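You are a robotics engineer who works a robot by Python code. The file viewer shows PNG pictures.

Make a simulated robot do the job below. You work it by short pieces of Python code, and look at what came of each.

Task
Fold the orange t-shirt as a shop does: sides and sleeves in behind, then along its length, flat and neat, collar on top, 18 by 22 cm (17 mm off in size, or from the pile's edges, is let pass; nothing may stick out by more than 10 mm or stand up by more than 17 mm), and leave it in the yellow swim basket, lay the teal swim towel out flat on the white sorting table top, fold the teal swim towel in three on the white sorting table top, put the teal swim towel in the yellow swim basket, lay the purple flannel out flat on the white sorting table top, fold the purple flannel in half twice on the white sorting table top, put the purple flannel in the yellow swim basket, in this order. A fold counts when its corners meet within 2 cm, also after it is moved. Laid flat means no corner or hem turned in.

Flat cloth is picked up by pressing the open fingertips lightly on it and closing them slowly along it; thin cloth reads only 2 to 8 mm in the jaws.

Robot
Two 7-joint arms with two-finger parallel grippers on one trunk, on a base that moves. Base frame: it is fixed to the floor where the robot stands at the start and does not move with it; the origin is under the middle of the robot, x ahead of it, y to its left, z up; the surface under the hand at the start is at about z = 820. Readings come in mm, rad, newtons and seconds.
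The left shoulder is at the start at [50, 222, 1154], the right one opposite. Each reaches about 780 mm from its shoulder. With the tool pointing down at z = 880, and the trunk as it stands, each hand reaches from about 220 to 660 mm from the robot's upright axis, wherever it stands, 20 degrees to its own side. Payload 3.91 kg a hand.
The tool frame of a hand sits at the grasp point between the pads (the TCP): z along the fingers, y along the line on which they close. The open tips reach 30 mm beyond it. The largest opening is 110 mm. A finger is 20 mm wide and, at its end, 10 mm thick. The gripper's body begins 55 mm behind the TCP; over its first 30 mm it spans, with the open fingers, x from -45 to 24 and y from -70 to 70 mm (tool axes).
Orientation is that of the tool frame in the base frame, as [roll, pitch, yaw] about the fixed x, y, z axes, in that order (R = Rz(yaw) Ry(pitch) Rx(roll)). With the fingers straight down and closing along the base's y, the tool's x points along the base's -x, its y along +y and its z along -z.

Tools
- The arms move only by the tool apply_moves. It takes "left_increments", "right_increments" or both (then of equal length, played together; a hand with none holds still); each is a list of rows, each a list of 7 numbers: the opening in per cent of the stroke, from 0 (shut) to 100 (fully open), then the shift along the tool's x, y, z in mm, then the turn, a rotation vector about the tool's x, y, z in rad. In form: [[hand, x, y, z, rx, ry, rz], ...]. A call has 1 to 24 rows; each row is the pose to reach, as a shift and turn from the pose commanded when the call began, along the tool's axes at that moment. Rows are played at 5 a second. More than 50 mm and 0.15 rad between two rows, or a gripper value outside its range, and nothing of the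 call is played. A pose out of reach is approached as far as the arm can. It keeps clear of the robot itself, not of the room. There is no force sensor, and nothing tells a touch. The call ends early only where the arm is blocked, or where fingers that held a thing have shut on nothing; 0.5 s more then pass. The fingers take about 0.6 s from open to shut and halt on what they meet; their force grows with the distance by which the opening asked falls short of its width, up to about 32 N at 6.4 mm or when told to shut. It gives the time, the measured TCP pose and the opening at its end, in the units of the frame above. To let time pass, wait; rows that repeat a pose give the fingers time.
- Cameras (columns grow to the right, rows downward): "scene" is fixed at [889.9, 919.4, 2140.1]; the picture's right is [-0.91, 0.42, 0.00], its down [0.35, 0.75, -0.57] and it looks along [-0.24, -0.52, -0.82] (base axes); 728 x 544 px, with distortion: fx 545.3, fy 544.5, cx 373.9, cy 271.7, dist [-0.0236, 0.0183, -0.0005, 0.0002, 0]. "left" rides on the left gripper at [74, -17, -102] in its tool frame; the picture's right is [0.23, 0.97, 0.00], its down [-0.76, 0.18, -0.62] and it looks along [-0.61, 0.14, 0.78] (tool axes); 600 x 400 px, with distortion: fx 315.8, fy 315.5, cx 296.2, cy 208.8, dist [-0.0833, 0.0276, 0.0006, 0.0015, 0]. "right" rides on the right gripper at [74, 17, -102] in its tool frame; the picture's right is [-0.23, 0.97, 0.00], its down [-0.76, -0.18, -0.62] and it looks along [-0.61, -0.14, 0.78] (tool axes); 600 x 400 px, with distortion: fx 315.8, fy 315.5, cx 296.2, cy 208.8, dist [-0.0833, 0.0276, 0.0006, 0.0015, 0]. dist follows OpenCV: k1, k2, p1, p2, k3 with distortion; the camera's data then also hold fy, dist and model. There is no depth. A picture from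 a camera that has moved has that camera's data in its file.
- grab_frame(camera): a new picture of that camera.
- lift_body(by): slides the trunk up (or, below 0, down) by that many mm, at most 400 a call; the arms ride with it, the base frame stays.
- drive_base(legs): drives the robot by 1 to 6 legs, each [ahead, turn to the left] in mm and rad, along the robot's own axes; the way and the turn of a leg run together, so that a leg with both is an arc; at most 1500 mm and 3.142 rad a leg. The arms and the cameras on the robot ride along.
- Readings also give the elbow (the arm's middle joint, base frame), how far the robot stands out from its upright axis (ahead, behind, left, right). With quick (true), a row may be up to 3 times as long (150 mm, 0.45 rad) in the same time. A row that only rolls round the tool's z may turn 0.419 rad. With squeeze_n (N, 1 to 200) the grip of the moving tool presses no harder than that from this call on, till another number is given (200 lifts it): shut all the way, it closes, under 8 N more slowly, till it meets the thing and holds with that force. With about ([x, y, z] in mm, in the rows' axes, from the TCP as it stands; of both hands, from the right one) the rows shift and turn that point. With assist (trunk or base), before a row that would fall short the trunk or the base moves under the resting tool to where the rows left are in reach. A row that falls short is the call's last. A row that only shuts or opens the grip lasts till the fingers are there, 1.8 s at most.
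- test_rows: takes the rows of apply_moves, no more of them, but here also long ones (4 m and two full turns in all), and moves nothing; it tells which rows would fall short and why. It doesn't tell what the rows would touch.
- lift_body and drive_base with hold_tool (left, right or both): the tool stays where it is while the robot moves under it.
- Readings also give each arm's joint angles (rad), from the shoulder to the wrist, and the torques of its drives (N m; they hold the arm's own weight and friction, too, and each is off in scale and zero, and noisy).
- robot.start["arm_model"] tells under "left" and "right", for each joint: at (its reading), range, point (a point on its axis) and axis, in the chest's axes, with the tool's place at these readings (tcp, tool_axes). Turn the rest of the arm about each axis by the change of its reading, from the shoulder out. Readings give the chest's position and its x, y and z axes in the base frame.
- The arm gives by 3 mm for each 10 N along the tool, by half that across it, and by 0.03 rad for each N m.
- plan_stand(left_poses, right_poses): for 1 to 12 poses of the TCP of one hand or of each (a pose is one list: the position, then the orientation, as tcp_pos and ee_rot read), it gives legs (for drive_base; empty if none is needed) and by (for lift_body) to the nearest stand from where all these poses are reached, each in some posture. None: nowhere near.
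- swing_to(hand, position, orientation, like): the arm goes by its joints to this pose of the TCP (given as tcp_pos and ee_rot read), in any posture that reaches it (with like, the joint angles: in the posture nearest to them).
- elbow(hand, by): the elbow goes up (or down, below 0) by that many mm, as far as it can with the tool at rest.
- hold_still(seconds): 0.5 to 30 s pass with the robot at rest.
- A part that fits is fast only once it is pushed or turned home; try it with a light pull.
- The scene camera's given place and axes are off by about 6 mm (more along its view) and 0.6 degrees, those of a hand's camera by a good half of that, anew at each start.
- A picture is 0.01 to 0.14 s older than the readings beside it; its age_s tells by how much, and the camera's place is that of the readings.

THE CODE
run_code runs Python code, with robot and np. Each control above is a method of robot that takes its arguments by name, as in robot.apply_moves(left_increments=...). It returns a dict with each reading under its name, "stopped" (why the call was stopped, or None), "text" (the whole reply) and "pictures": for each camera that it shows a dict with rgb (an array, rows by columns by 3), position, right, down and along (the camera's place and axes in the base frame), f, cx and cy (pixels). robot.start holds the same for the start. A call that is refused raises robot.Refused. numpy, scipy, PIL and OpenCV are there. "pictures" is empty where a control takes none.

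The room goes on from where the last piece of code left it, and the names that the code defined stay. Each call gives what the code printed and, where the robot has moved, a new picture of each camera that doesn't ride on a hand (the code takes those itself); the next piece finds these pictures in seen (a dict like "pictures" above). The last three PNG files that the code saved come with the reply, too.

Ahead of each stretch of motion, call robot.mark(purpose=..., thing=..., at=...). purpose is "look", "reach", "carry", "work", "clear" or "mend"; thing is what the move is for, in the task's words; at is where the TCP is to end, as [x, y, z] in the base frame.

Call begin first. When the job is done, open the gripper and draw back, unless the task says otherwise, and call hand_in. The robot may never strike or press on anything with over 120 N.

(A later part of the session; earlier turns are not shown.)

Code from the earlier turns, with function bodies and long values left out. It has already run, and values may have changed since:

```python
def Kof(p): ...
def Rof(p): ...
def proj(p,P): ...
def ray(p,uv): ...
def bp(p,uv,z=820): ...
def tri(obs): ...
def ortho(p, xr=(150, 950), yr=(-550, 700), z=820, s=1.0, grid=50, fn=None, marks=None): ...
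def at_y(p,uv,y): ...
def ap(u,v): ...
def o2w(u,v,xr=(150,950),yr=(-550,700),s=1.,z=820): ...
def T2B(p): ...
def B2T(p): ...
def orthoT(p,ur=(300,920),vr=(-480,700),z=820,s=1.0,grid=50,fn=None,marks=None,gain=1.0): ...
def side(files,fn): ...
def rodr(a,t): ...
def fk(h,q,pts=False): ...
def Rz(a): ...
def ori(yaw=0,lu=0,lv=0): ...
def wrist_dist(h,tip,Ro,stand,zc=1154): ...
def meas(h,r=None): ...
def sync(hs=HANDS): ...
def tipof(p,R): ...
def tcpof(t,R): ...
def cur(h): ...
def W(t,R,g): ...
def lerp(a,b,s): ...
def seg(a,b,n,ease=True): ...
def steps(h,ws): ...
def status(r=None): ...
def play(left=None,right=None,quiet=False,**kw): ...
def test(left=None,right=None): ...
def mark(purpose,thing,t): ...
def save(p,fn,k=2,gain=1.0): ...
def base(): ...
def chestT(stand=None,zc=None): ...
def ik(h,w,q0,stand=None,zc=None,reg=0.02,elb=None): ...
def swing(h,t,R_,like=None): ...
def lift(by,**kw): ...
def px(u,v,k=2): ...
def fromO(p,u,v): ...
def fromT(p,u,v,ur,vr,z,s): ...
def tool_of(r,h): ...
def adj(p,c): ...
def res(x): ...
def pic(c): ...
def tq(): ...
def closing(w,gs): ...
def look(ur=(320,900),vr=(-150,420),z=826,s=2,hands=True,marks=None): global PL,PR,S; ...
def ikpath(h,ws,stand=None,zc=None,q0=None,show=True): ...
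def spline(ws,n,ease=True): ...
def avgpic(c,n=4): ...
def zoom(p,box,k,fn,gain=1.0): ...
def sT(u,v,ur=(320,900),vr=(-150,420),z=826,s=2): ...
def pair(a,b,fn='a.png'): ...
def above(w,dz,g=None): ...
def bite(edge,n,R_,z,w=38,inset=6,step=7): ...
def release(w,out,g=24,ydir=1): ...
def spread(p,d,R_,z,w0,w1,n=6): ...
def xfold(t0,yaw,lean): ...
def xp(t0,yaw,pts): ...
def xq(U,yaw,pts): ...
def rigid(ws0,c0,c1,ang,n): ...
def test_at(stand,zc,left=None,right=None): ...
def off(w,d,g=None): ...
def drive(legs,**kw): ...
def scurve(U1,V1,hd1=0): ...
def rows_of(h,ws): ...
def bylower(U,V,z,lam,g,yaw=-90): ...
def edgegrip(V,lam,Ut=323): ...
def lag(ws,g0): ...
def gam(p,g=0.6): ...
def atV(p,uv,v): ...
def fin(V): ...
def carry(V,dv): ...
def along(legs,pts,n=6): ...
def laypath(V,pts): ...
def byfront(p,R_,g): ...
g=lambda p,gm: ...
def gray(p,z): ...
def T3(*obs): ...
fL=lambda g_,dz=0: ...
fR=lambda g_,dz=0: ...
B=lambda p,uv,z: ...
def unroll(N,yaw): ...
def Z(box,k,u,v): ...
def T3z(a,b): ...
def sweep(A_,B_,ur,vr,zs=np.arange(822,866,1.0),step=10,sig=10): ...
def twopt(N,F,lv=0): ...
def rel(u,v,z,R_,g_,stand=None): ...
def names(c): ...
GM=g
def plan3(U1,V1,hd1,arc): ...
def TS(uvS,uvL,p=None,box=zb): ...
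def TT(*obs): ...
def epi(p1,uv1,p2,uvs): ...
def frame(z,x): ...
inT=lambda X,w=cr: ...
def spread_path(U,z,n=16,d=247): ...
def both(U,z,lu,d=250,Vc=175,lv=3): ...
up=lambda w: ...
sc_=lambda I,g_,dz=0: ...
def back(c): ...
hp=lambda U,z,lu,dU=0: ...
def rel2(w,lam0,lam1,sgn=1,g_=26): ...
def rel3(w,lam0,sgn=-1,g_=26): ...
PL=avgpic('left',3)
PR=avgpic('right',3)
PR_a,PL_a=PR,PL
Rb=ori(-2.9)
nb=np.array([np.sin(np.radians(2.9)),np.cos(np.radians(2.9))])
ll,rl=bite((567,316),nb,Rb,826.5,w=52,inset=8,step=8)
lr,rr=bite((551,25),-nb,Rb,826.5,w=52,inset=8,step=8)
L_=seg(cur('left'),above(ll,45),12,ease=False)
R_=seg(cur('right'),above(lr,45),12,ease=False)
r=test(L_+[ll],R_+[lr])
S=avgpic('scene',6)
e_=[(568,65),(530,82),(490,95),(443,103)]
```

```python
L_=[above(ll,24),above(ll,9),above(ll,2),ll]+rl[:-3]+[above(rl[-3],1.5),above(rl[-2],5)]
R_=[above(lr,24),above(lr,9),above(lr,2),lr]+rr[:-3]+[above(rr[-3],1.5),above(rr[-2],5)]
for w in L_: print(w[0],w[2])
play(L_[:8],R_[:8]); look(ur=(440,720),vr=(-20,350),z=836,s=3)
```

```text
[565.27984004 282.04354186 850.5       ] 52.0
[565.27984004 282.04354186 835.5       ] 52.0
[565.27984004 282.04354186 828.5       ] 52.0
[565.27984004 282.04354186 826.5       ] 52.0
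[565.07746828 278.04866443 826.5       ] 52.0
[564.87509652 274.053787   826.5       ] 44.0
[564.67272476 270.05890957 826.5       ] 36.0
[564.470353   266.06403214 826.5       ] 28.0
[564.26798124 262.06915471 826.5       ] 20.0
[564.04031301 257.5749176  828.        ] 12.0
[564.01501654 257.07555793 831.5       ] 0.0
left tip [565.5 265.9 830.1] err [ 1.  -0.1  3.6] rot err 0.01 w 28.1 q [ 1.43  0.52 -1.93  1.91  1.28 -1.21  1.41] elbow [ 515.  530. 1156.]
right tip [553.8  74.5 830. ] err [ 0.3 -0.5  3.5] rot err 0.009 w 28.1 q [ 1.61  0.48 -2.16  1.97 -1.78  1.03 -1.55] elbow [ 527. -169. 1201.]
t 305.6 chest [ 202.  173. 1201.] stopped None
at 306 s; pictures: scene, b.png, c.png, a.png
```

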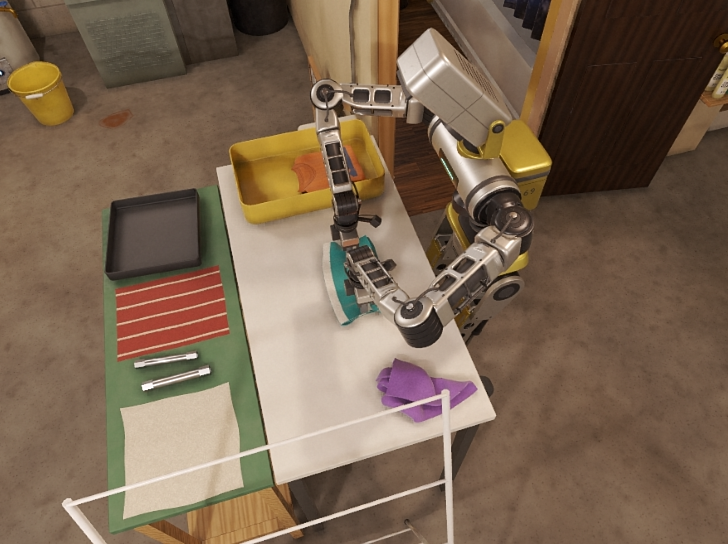

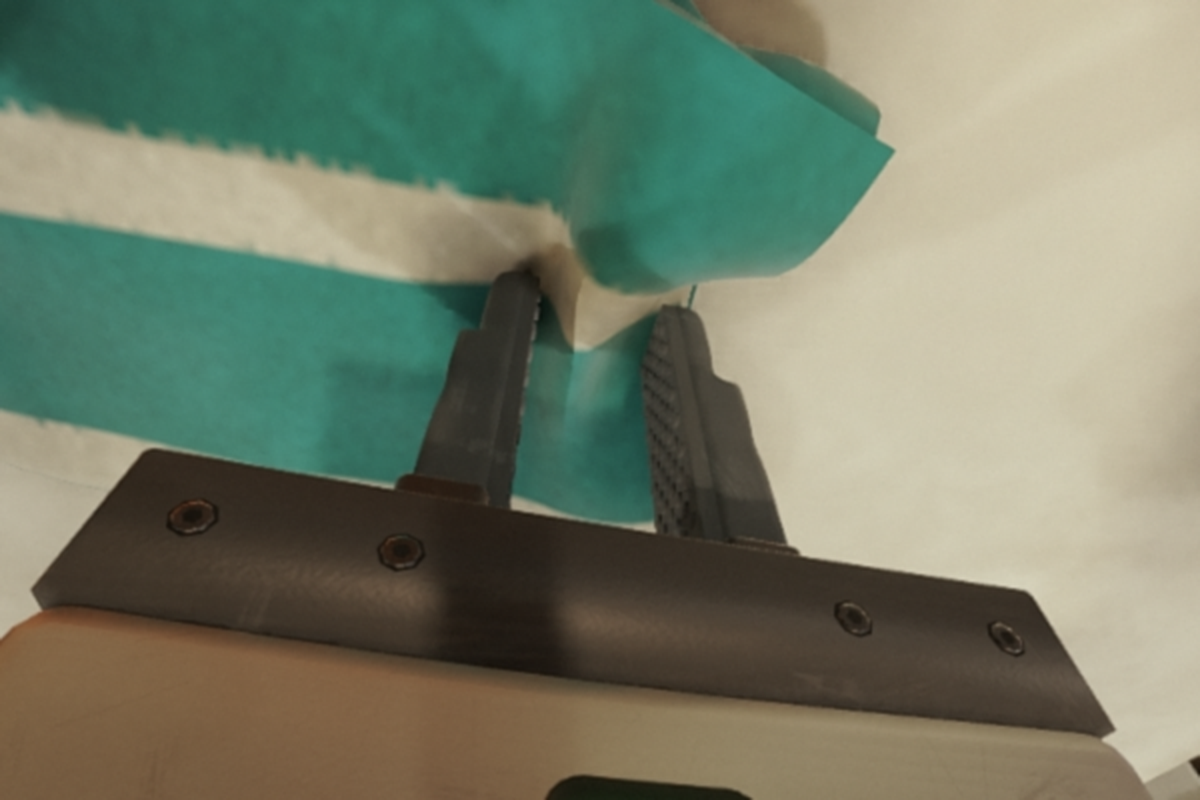

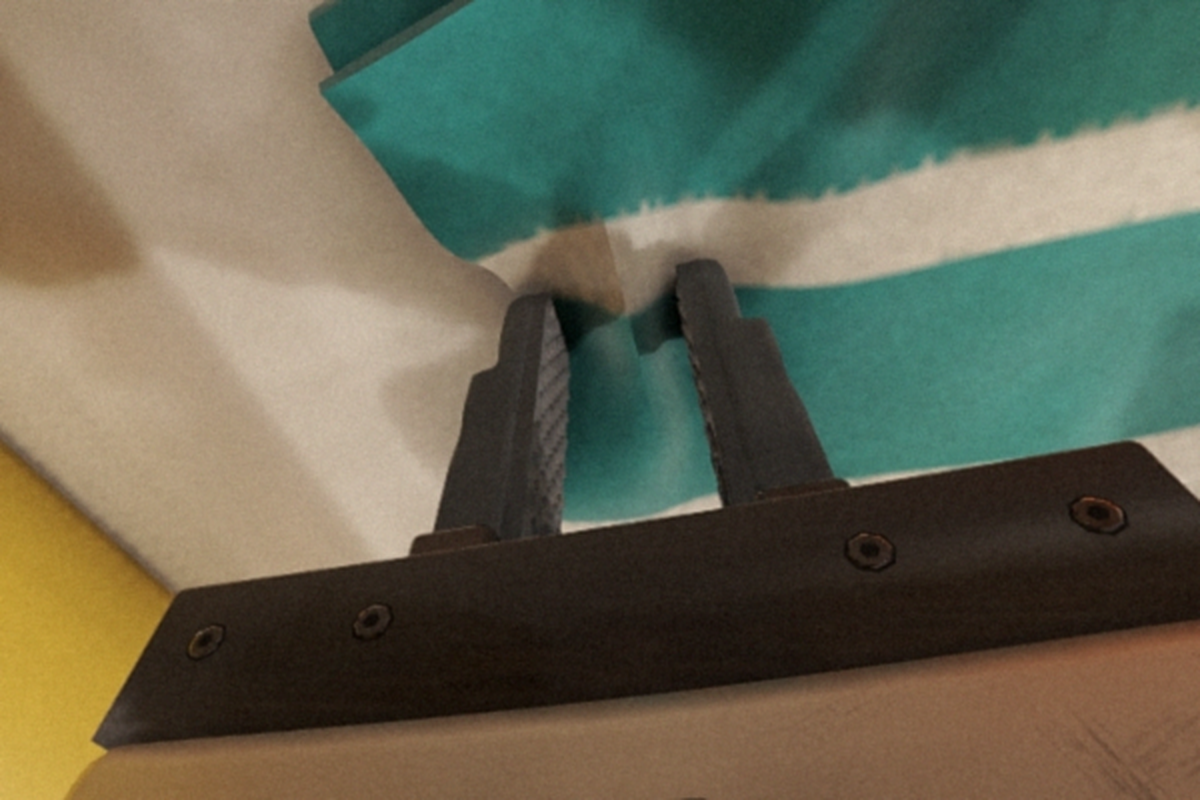

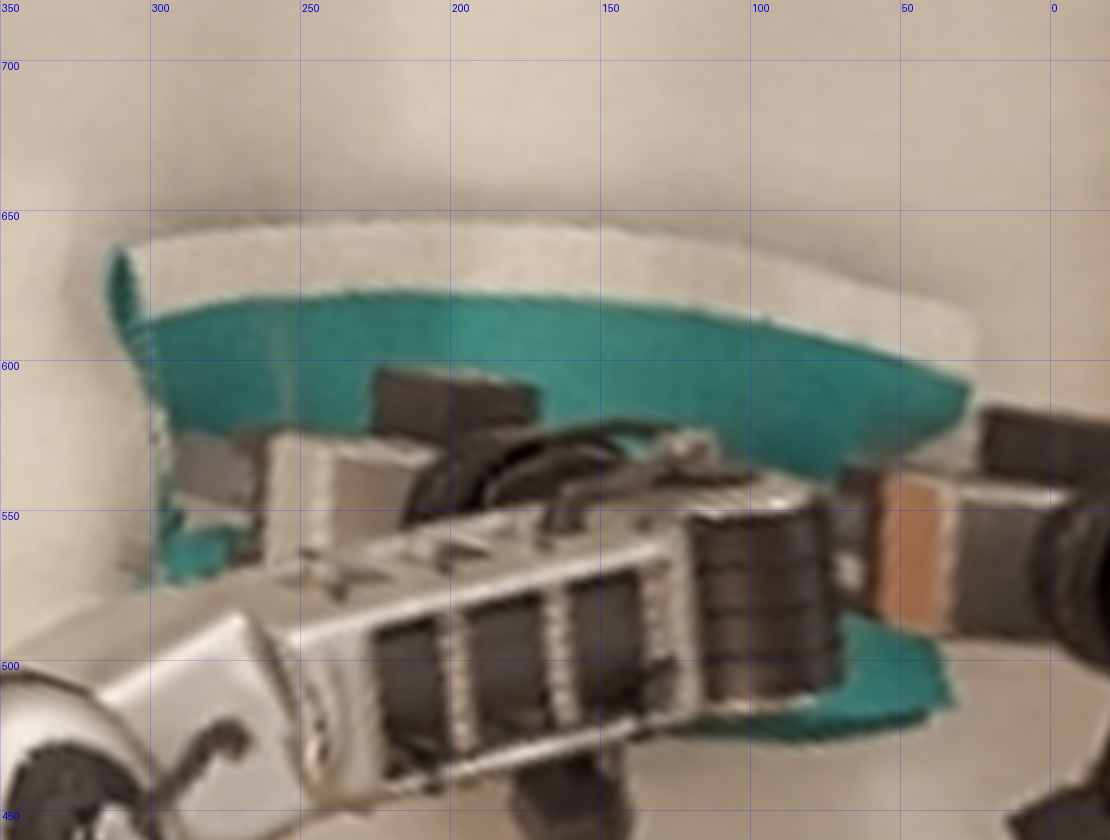

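```python
cl,cr=cur('left'),cur('right')
L_=[off(cl,[0,-2,0.5],18),off(cl,[0,-3.5,2],0),off(cl,[0,-3.5,5.5],0),off(cl,[0,-3,16],0),off(cl,[0,-2,38],0),off(cl,[0,-2,64],0)]
R_=[off(cr,[0,2,0.5],18),off(cr,[0,3.5,2],0),off(cr,[0,3.5,5.5],0),off(cr,[0,3,16],0),off(cr,[0,2,38],0),off(cr,[0,2,64],0)]
mark('carry','teal swim towel',L_[-1][0])
play(L_,R_); look(ur=(440,720),vr=(-20,350),z=880,s=3)
```

```text
left tip [564.6 264.  891. ] err [ 0.1 -0.   0.5] rot err 0.003 w 9.6 q [ 1.53  0.56 -1.84  2.    1.41 -1.32  1.41] elbow [ 513.  539. 1185.]
right tip [553.5  77.2 891. ] err [0.  0.3 0.5] rot err 0.005 w 9.2 q [ 1.74  0.52 -2.08  2.05 -1.63  1.13 -1.58] elbow [ 519. -180. 1235.]
t 307.3 chest [ 203.  173. 1201.] stopped None
at 308 s; pictures: scene, b.png, c.png, a.png
```

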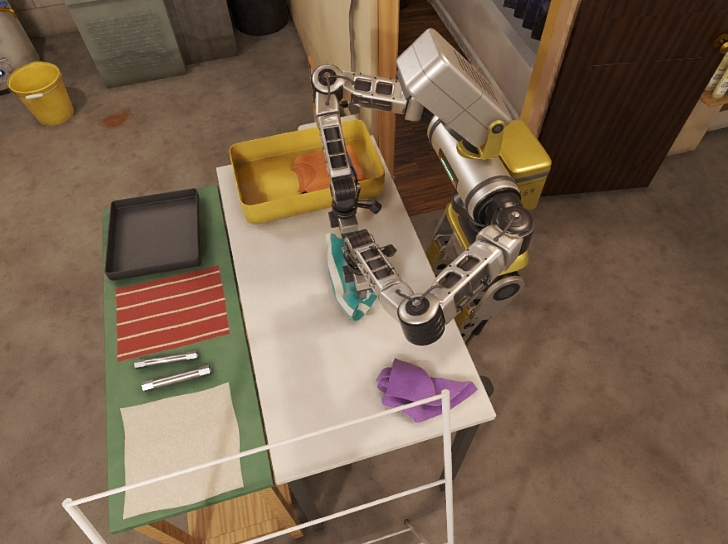

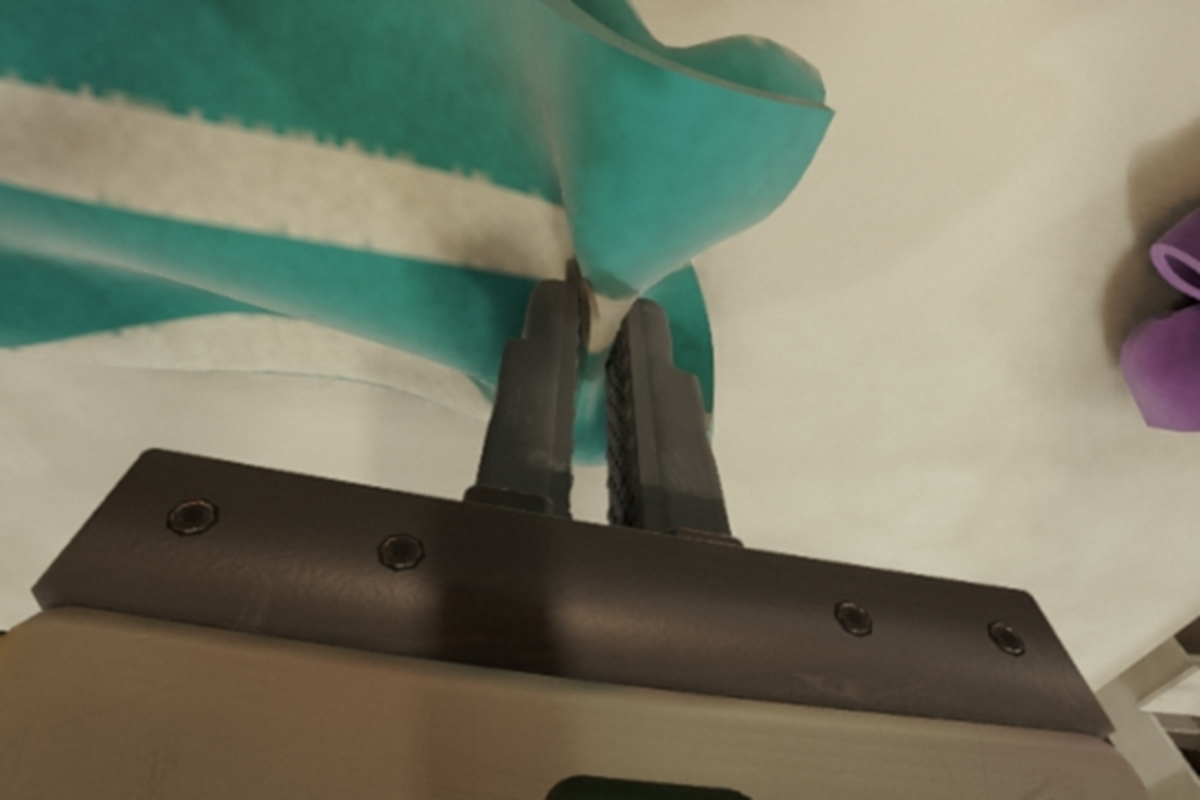

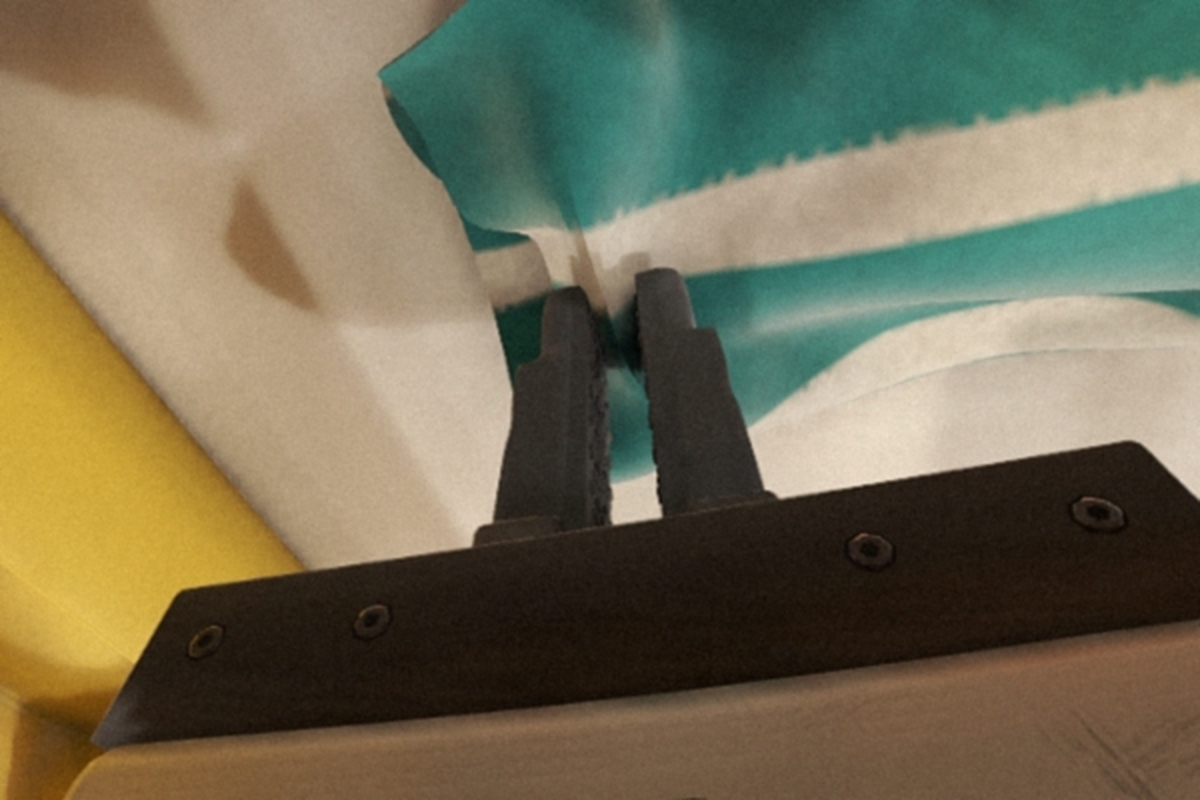

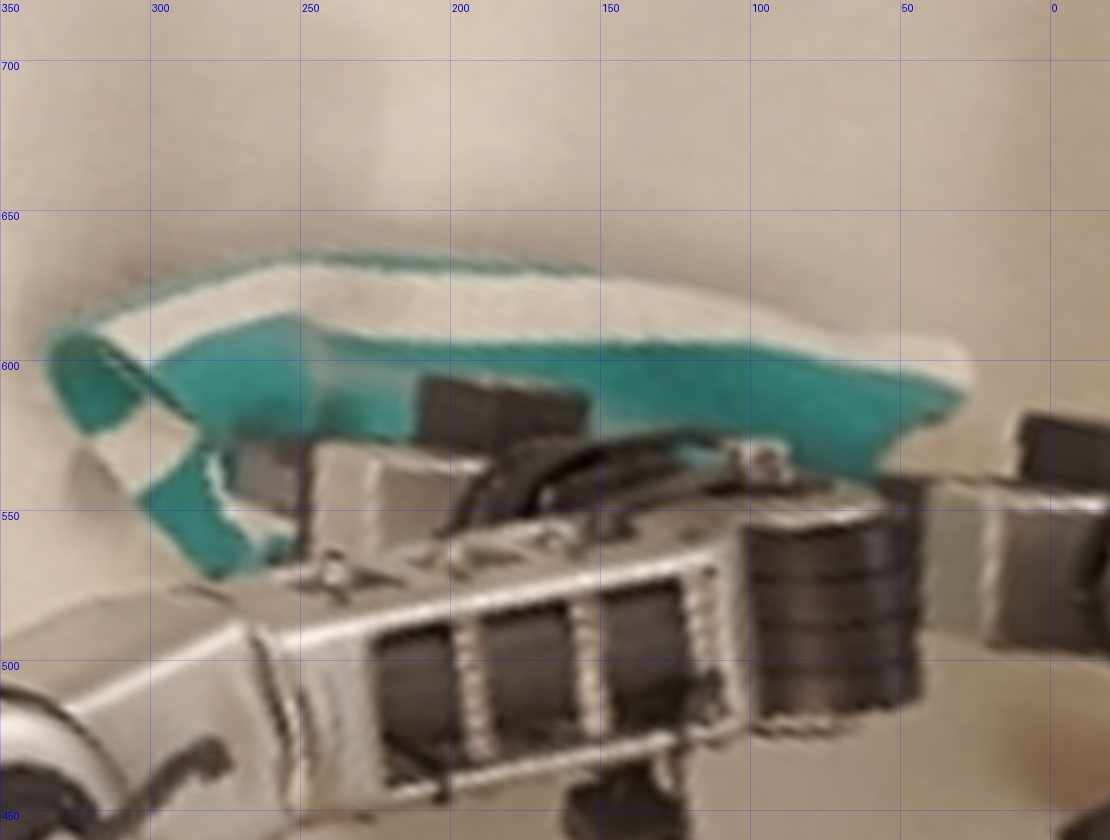

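```python
cl,cr=cur('left'),cur('right'); c0=(cl[0]+cr[0])/2
dl,dr=rigid([cl,cr],c0,[590,130,1030],2.9,7)
print(steps('left',dl)); r=test(dl,dr)
if 'every row' in r['text']:
    mark('carry','teal swim towel',dl[-1][0])
    play(dl,dr); S=pic('scene'); PL=pic('left'); PR=pic('right'); save(PL,'b.png'); save(PR,'c.png'); zoom(S,(290,170,400,300),8,'a.png')
```

```text
(np.float64(25.78407869618311), 0.008843508479451959)
every row is in reach
left tip [ 591.   223.4 1031.1] err [ 0.2 -0.4  1.1] rot err 0.003 w 9.6 q [ 1.77  0.44 -1.62  1.86  1.75 -1.55  1.41] elbow [ 525.  505. 1254.]
right tip [ 589.3   36.2 1030.2] err [ 0.  -0.1  0.2] rot err 0.004 w 9.2 q [ 2.    0.7  -1.9   2.   -1.29  1.4  -1.92] elbow [ 475. -225. 1295.]
t 309.4 chest [ 203.  173. 1200.] stopped None
at 310 s; pictures: scene, b.png, c.png, a.png
```

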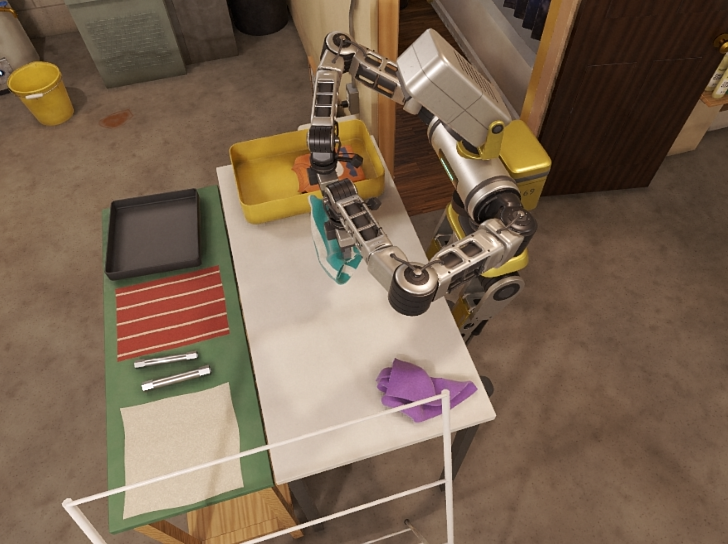

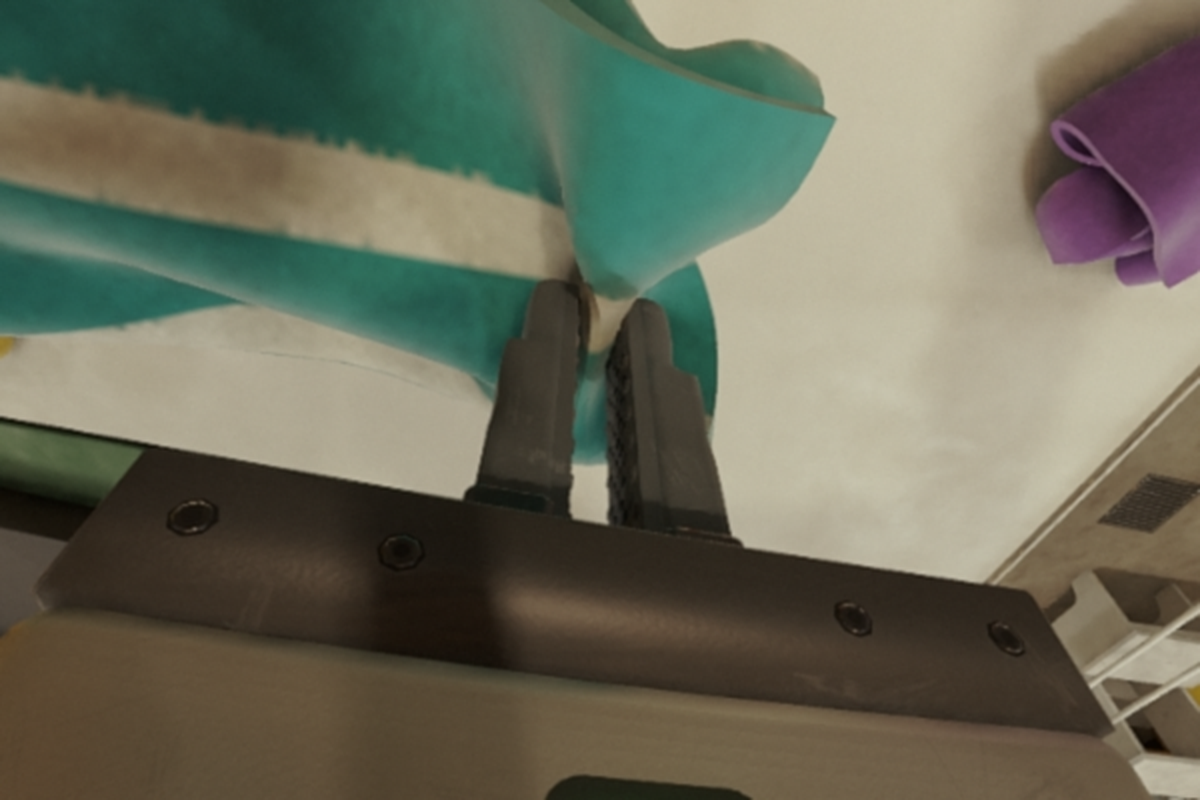

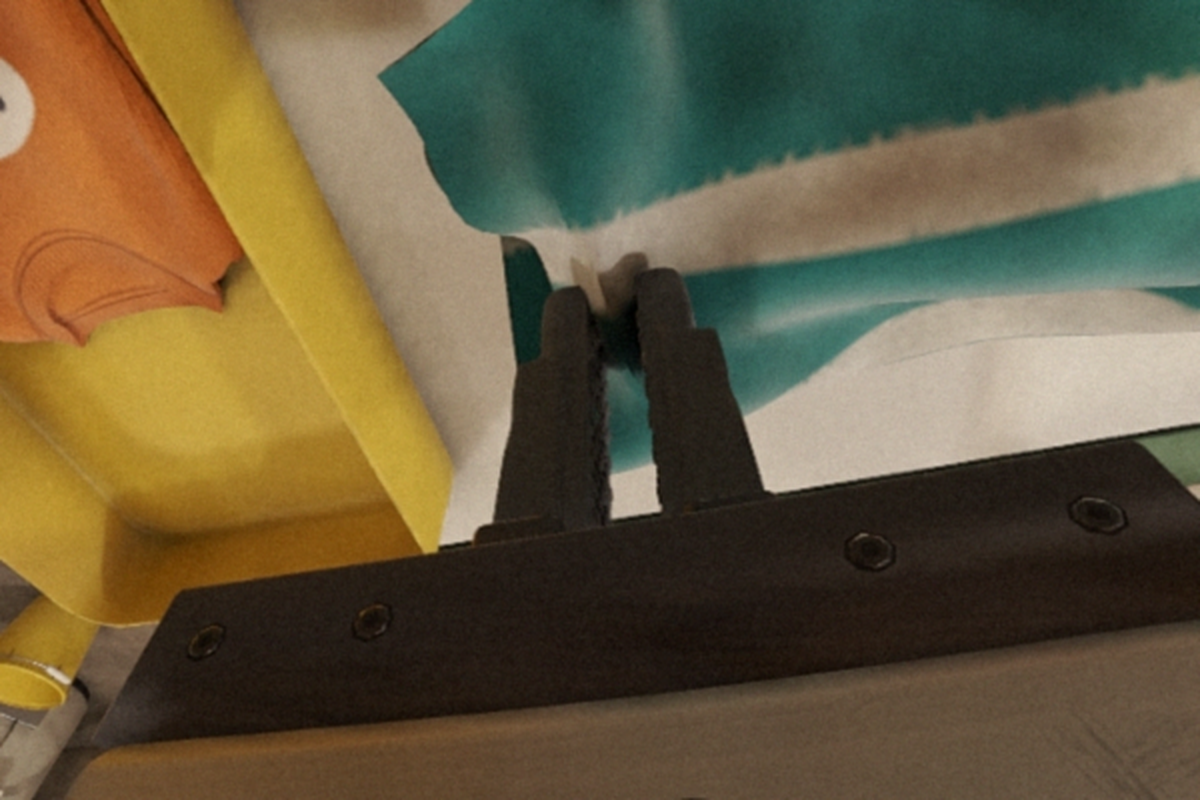

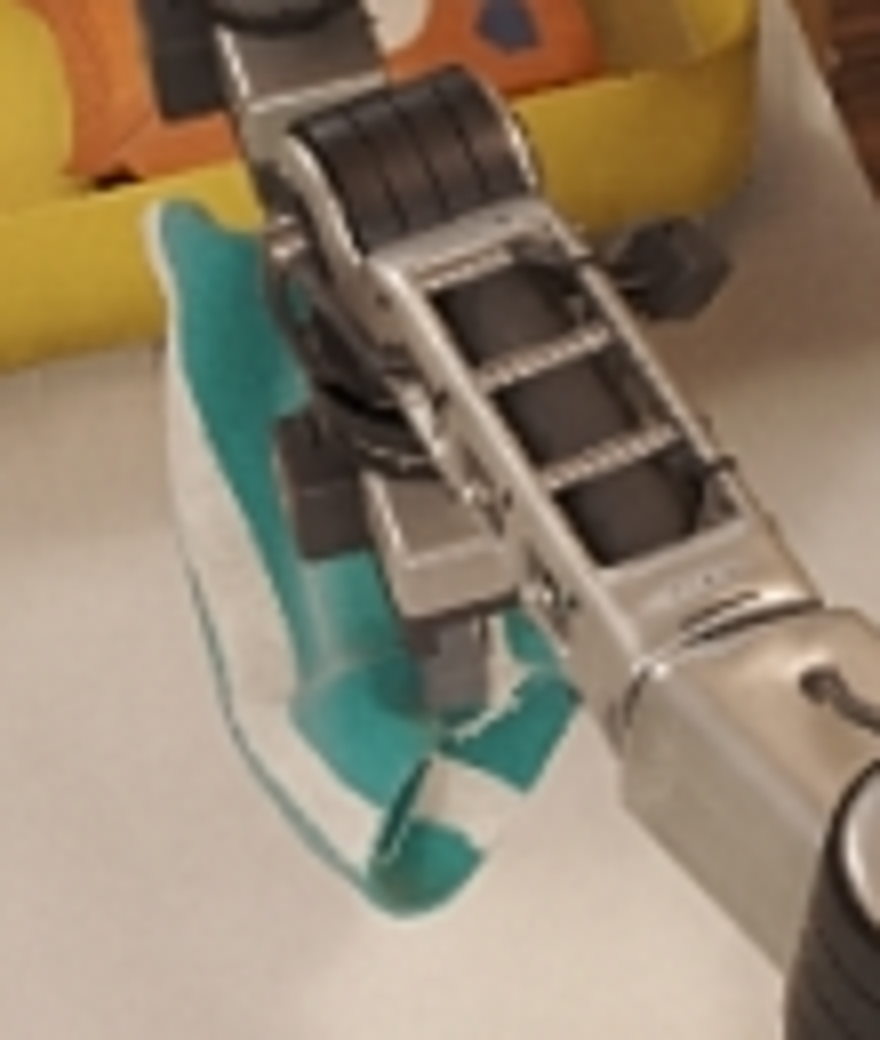

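```python
import inspect
status()
```

```text
left tip [ 591.   223.4 1031.1] err [ 0.2 -0.4  1.1] rot err 0.003 w 9.6 q [ 1.77  0.44 -1.62  1.86  1.75 -1.55  1.41] elbow [ 525.  505. 1254.]
right tip [ 589.3   36.2 1030.2] err [ 0.  -0.1  0.2] rot err 0.004 w 9.2 q [ 2.    0.7  -1.9   2.   -1.29  1.4  -1.92] elbow [ 475. -225. 1295.]
t 309.4 chest [ 203.  173. 1200.] stopped None
at 310 s; pictures: none, as the robot has not moved
```

```python
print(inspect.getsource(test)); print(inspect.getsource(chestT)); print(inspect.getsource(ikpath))
wl,wr=cur('left'),cur('right')
print(np.round(wl[1],2),np.round(wr[1],2),wl[2],wr[2])
def moved(w,st):
    U,V,h=base(); M=Rz(np.radians(st[2]-h))
    return W(np.array([st[0],st[1],0])+M@(w[0]-[U,V,0]),M@w[1],w[2])
def towel_rows(st,c1,ang,zc=None,n=14):
    a,b=moved(wl,st),moved(wr,st)
    c0=(a[0]+b[0])/2
    L,Rr=rigid([a,b],c0,[c1[0],c1[1],1010],ang-(st[2]-base()[2]),n)
    L+=seg(L[-1],above(L[-1],-175),6); Rr+=seg(Rr[-1],above(Rr[-1],-150),6)
    return L,Rr
for st in [(205,-105,-15),(205,-130,-15),(205,-150,-10),(205,-105,0),(205,-105,10)]:
    for ang in (-90,-80,80,90):
        L,Rr=towel_rows(st,(660,-262),ang)
        r=test_at(st,1200,L,Rr)
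        print(st,ang,r['text'][:260].replace('\n',' | '))
```

```text
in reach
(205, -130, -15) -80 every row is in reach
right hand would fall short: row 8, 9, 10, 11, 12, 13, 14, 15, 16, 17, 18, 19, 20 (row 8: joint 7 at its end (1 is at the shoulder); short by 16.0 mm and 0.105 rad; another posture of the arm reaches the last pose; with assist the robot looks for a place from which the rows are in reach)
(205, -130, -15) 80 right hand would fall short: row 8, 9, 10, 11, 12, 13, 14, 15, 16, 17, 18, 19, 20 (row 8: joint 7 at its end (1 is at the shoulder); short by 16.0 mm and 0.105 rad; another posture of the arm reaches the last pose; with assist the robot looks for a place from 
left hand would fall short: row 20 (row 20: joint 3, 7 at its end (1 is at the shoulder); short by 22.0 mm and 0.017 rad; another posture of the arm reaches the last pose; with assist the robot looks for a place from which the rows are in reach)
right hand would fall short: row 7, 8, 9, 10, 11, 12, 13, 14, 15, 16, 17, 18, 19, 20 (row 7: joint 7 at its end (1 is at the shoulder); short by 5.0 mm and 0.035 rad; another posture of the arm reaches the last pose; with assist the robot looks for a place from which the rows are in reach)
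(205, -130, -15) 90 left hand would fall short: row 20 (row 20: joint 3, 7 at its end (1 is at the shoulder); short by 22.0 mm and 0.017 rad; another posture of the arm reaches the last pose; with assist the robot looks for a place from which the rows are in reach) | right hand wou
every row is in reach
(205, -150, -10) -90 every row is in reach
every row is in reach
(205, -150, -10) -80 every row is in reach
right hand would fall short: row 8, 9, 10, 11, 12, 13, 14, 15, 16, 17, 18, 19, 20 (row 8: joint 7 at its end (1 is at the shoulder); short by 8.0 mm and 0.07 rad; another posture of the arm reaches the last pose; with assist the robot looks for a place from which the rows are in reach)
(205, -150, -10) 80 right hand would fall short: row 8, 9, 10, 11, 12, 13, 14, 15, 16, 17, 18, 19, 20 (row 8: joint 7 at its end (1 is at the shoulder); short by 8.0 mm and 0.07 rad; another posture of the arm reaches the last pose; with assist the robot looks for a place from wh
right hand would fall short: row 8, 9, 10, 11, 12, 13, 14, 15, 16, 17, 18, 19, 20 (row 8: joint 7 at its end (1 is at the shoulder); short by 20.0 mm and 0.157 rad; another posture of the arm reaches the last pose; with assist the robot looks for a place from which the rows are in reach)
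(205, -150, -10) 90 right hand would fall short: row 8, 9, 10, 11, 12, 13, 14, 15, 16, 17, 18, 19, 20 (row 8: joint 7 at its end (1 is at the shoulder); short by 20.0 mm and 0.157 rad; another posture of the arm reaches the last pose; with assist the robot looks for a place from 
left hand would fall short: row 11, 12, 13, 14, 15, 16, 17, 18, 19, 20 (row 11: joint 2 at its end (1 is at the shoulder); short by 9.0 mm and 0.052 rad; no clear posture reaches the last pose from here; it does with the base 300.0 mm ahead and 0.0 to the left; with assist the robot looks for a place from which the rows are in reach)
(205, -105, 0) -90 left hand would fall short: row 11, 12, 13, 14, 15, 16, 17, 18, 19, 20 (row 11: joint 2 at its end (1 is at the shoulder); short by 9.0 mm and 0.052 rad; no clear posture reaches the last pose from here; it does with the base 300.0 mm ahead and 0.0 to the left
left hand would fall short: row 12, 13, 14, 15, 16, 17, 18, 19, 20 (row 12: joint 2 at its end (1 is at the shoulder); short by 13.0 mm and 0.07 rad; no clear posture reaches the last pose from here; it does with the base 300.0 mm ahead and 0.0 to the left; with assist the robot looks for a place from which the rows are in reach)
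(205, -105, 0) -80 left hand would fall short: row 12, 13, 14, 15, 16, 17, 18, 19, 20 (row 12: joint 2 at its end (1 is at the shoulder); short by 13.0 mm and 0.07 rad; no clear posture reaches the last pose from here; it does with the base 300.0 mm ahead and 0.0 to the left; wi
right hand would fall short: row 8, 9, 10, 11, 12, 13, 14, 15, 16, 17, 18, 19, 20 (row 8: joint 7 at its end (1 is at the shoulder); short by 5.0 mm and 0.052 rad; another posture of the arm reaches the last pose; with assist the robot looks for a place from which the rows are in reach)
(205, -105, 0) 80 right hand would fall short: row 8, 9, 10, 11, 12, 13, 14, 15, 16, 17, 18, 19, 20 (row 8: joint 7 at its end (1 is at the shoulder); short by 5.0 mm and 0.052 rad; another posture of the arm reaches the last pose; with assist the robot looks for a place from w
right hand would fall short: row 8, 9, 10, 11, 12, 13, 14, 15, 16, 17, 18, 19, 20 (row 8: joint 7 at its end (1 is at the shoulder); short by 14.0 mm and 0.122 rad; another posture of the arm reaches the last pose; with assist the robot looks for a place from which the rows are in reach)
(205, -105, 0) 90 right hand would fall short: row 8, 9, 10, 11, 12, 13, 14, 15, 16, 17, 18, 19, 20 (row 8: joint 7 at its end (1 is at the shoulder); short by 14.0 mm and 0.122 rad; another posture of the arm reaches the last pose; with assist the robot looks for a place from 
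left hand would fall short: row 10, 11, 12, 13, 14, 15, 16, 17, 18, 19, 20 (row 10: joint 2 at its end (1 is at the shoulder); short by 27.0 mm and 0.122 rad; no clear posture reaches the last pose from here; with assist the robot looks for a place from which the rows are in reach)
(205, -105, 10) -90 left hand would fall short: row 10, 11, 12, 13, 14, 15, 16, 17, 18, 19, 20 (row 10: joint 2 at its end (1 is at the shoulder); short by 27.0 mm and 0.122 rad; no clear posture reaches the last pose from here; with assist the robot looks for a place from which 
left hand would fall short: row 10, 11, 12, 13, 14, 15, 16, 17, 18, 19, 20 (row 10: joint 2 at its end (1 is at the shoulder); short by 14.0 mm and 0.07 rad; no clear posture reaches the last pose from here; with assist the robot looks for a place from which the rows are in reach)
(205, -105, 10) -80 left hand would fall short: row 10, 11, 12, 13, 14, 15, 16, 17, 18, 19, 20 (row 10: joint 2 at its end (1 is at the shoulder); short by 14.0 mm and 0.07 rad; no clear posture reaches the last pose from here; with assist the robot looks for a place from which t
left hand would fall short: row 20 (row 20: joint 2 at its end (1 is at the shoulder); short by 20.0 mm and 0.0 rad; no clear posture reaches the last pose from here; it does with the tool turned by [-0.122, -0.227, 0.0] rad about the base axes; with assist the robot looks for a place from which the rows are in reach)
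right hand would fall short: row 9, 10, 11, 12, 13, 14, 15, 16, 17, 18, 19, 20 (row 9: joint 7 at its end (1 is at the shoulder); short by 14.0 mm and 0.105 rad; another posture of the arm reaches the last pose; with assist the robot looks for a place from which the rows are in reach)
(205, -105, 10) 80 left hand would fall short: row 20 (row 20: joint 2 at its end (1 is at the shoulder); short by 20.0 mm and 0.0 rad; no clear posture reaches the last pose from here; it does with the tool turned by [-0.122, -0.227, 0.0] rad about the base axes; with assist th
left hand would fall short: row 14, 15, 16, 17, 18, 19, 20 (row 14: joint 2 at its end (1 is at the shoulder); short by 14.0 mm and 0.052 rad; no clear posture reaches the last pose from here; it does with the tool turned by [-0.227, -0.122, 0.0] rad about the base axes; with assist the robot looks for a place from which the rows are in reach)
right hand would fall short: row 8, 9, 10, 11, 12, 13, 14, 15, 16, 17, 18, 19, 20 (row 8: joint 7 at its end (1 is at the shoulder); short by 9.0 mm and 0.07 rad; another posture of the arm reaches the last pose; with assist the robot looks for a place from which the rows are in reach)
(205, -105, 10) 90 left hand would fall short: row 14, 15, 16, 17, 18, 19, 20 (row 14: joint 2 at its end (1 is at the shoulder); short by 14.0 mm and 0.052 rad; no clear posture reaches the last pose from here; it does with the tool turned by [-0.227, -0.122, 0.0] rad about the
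at 310 s; pictures: scene
```

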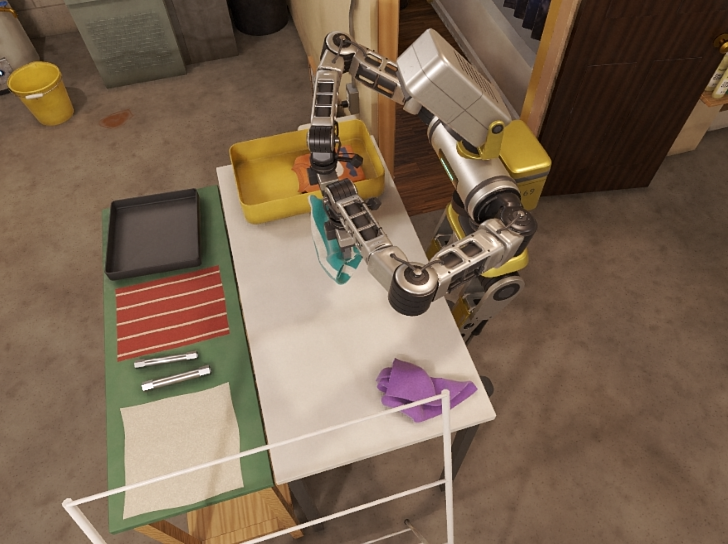

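```python
import io,contextlib
def q(f,*a,**k):
    with contextlib.redirect_stdout(io.StringIO()):
        return f(*a,**k)
for st in [(205,-60,-15),(205,-80,-15),(205,-105,-15),(205,-105,-10),(205,-120,-12),(195,-105,-15)]:
    L,Rr=towel_rows(st,(660,-262),-90)
    r=q(test_at,st,1200,L,Rr)
    print(st,r['text'][:200].replace('\n',' | '))
def simdrive(legs,pts):
    U,V,h=base(); h=np.radians(h); out=[]
    for d,t in legs:
        for i in range(40):
            U+=d/40*np.cos(h+t/80); V+=d/40*np.sin(h+t/80); h+=t/40
            out.append([np.array([U,V])+Rz(h)[:2,:2]@np.array(p) for p in pts])
    return np.array(out)
for st,arc in [((205,-105,-15),-40),((205,-105,-15),-50),((205,-105,-15),-60)]:
    legs=plan3(*st,arc); o=simdrive(legs,[(0,0),(275,-400)])
    d=np.linalg.norm(o[:,1]-[190,-645],axis=1)
    print(st,arc,np.round(legs,2).tolist(),'min elbow-post',d.min().round(),o[d.argmin(),1].round())
```

```text
(205, -60, -15) left hand would fall short: row 13, 14, 15, 16, 17, 18, 19, 20 (row 13: joint 2 at its end (1 is at the shoulder); short by 5.0 mm and 0.017 rad; no clear posture reaches the last pose from here; it d
(205, -80, -15) left hand would fall short: row 18, 19, 20 (row 18: joint 2 at its end (1 is at the shoulder); short by 37.0 mm and 0.0 rad; the last pose is in reach with the trunk moved by -100.0 mm; with assist th
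(205, -105, -15) every row is in reach
(205, -105, -10) left hand would fall short: row 14, 15, 16, 17, 18, 19, 20 (row 14: joint 2 at its end (1 is at the shoulder); short by 4.0 mm and 0.017 rad; no clear posture reaches the last pose from here; it does 
(205, -120, -12) left hand would fall short: row 20 (row 20: joint 2 at its end (1 is at the shoulder); short by 10.0 mm and 0.0 rad; the last pose is in reach with the trunk moved by -50.0 mm; with assist the robot l
(195, -105, -15) left hand would fall short: row 19, 20 (row 19: the arm is stretched; short by 18.0 mm and 0.0 rad; the last pose is in reach with the trunk moved by -50.0 mm; with assist the robot looks for a place 
(205, -105, -15) -40 [[-394.38, 0.0], [0.0, -0.96], [496.11, 0.7]] min elbow-post 98.0 [ 208. -548.]
(205, -105, -15) -50 [[-328.75, 0.0], [0.0, -1.14], [448.21, 0.87]] min elbow-post 93.0 [ 201. -553.]
(205, -105, -15) -60 [[-275.44, 0.0], [0.0, -1.31], [413.55, 1.05]] min elbow-post 88.0 [ 191. -557.]
at 310 s; pictures: scene
```

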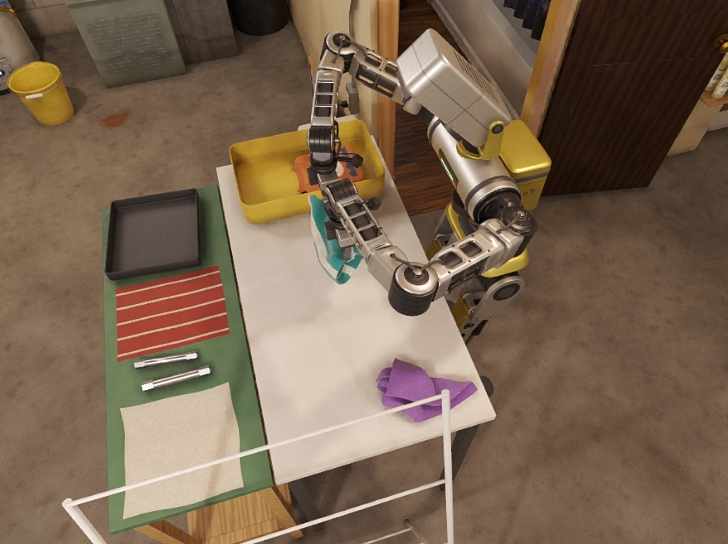

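```python
mark('carry','teal swim towel',(660,-262,850))
legs=plan3(203,-110,-15,-45); print(np.round(legs,2))
r=drive(legs)
status()
look(ur=(320,900),vr=(-480,60),z=826,s=2)
```

```text
[[-368.19    0.  ]
 [   0.     -1.05]
 [ 478.57    0.79]]
base [ 183.3 -103.9  -17.7] stopped in leg 3: the robot was blocked (the scanner: something stands in the base's way); the commanded pose is now the measured one
left tip [ 568.1 -177.1 1030.5] err [0. 0. 0.] rot err 0.0 w 8.9 q [ 1.78  0.44 -1.65  1.86  1.76 -1.53  1.41] elbow [ 591.  111. 1258.]
right tip [ 508.9 -354.3 1030.3] err [0. 0. 0.] rot err 0.0 w 8.5 q [ 2.02  0.7  -1.92  2.   -1.28  1.38 -1.92] elbow [ 319. -567. 1298.]
t 321.8 chest [ 184. -105. 1200.] stopped stopped in leg 3: the robot was blocked (the scanner: something stands in the base's way); the commanded pose is now the measured one
at 322 s; pictures: scene, b.png, c.png, a.png
```

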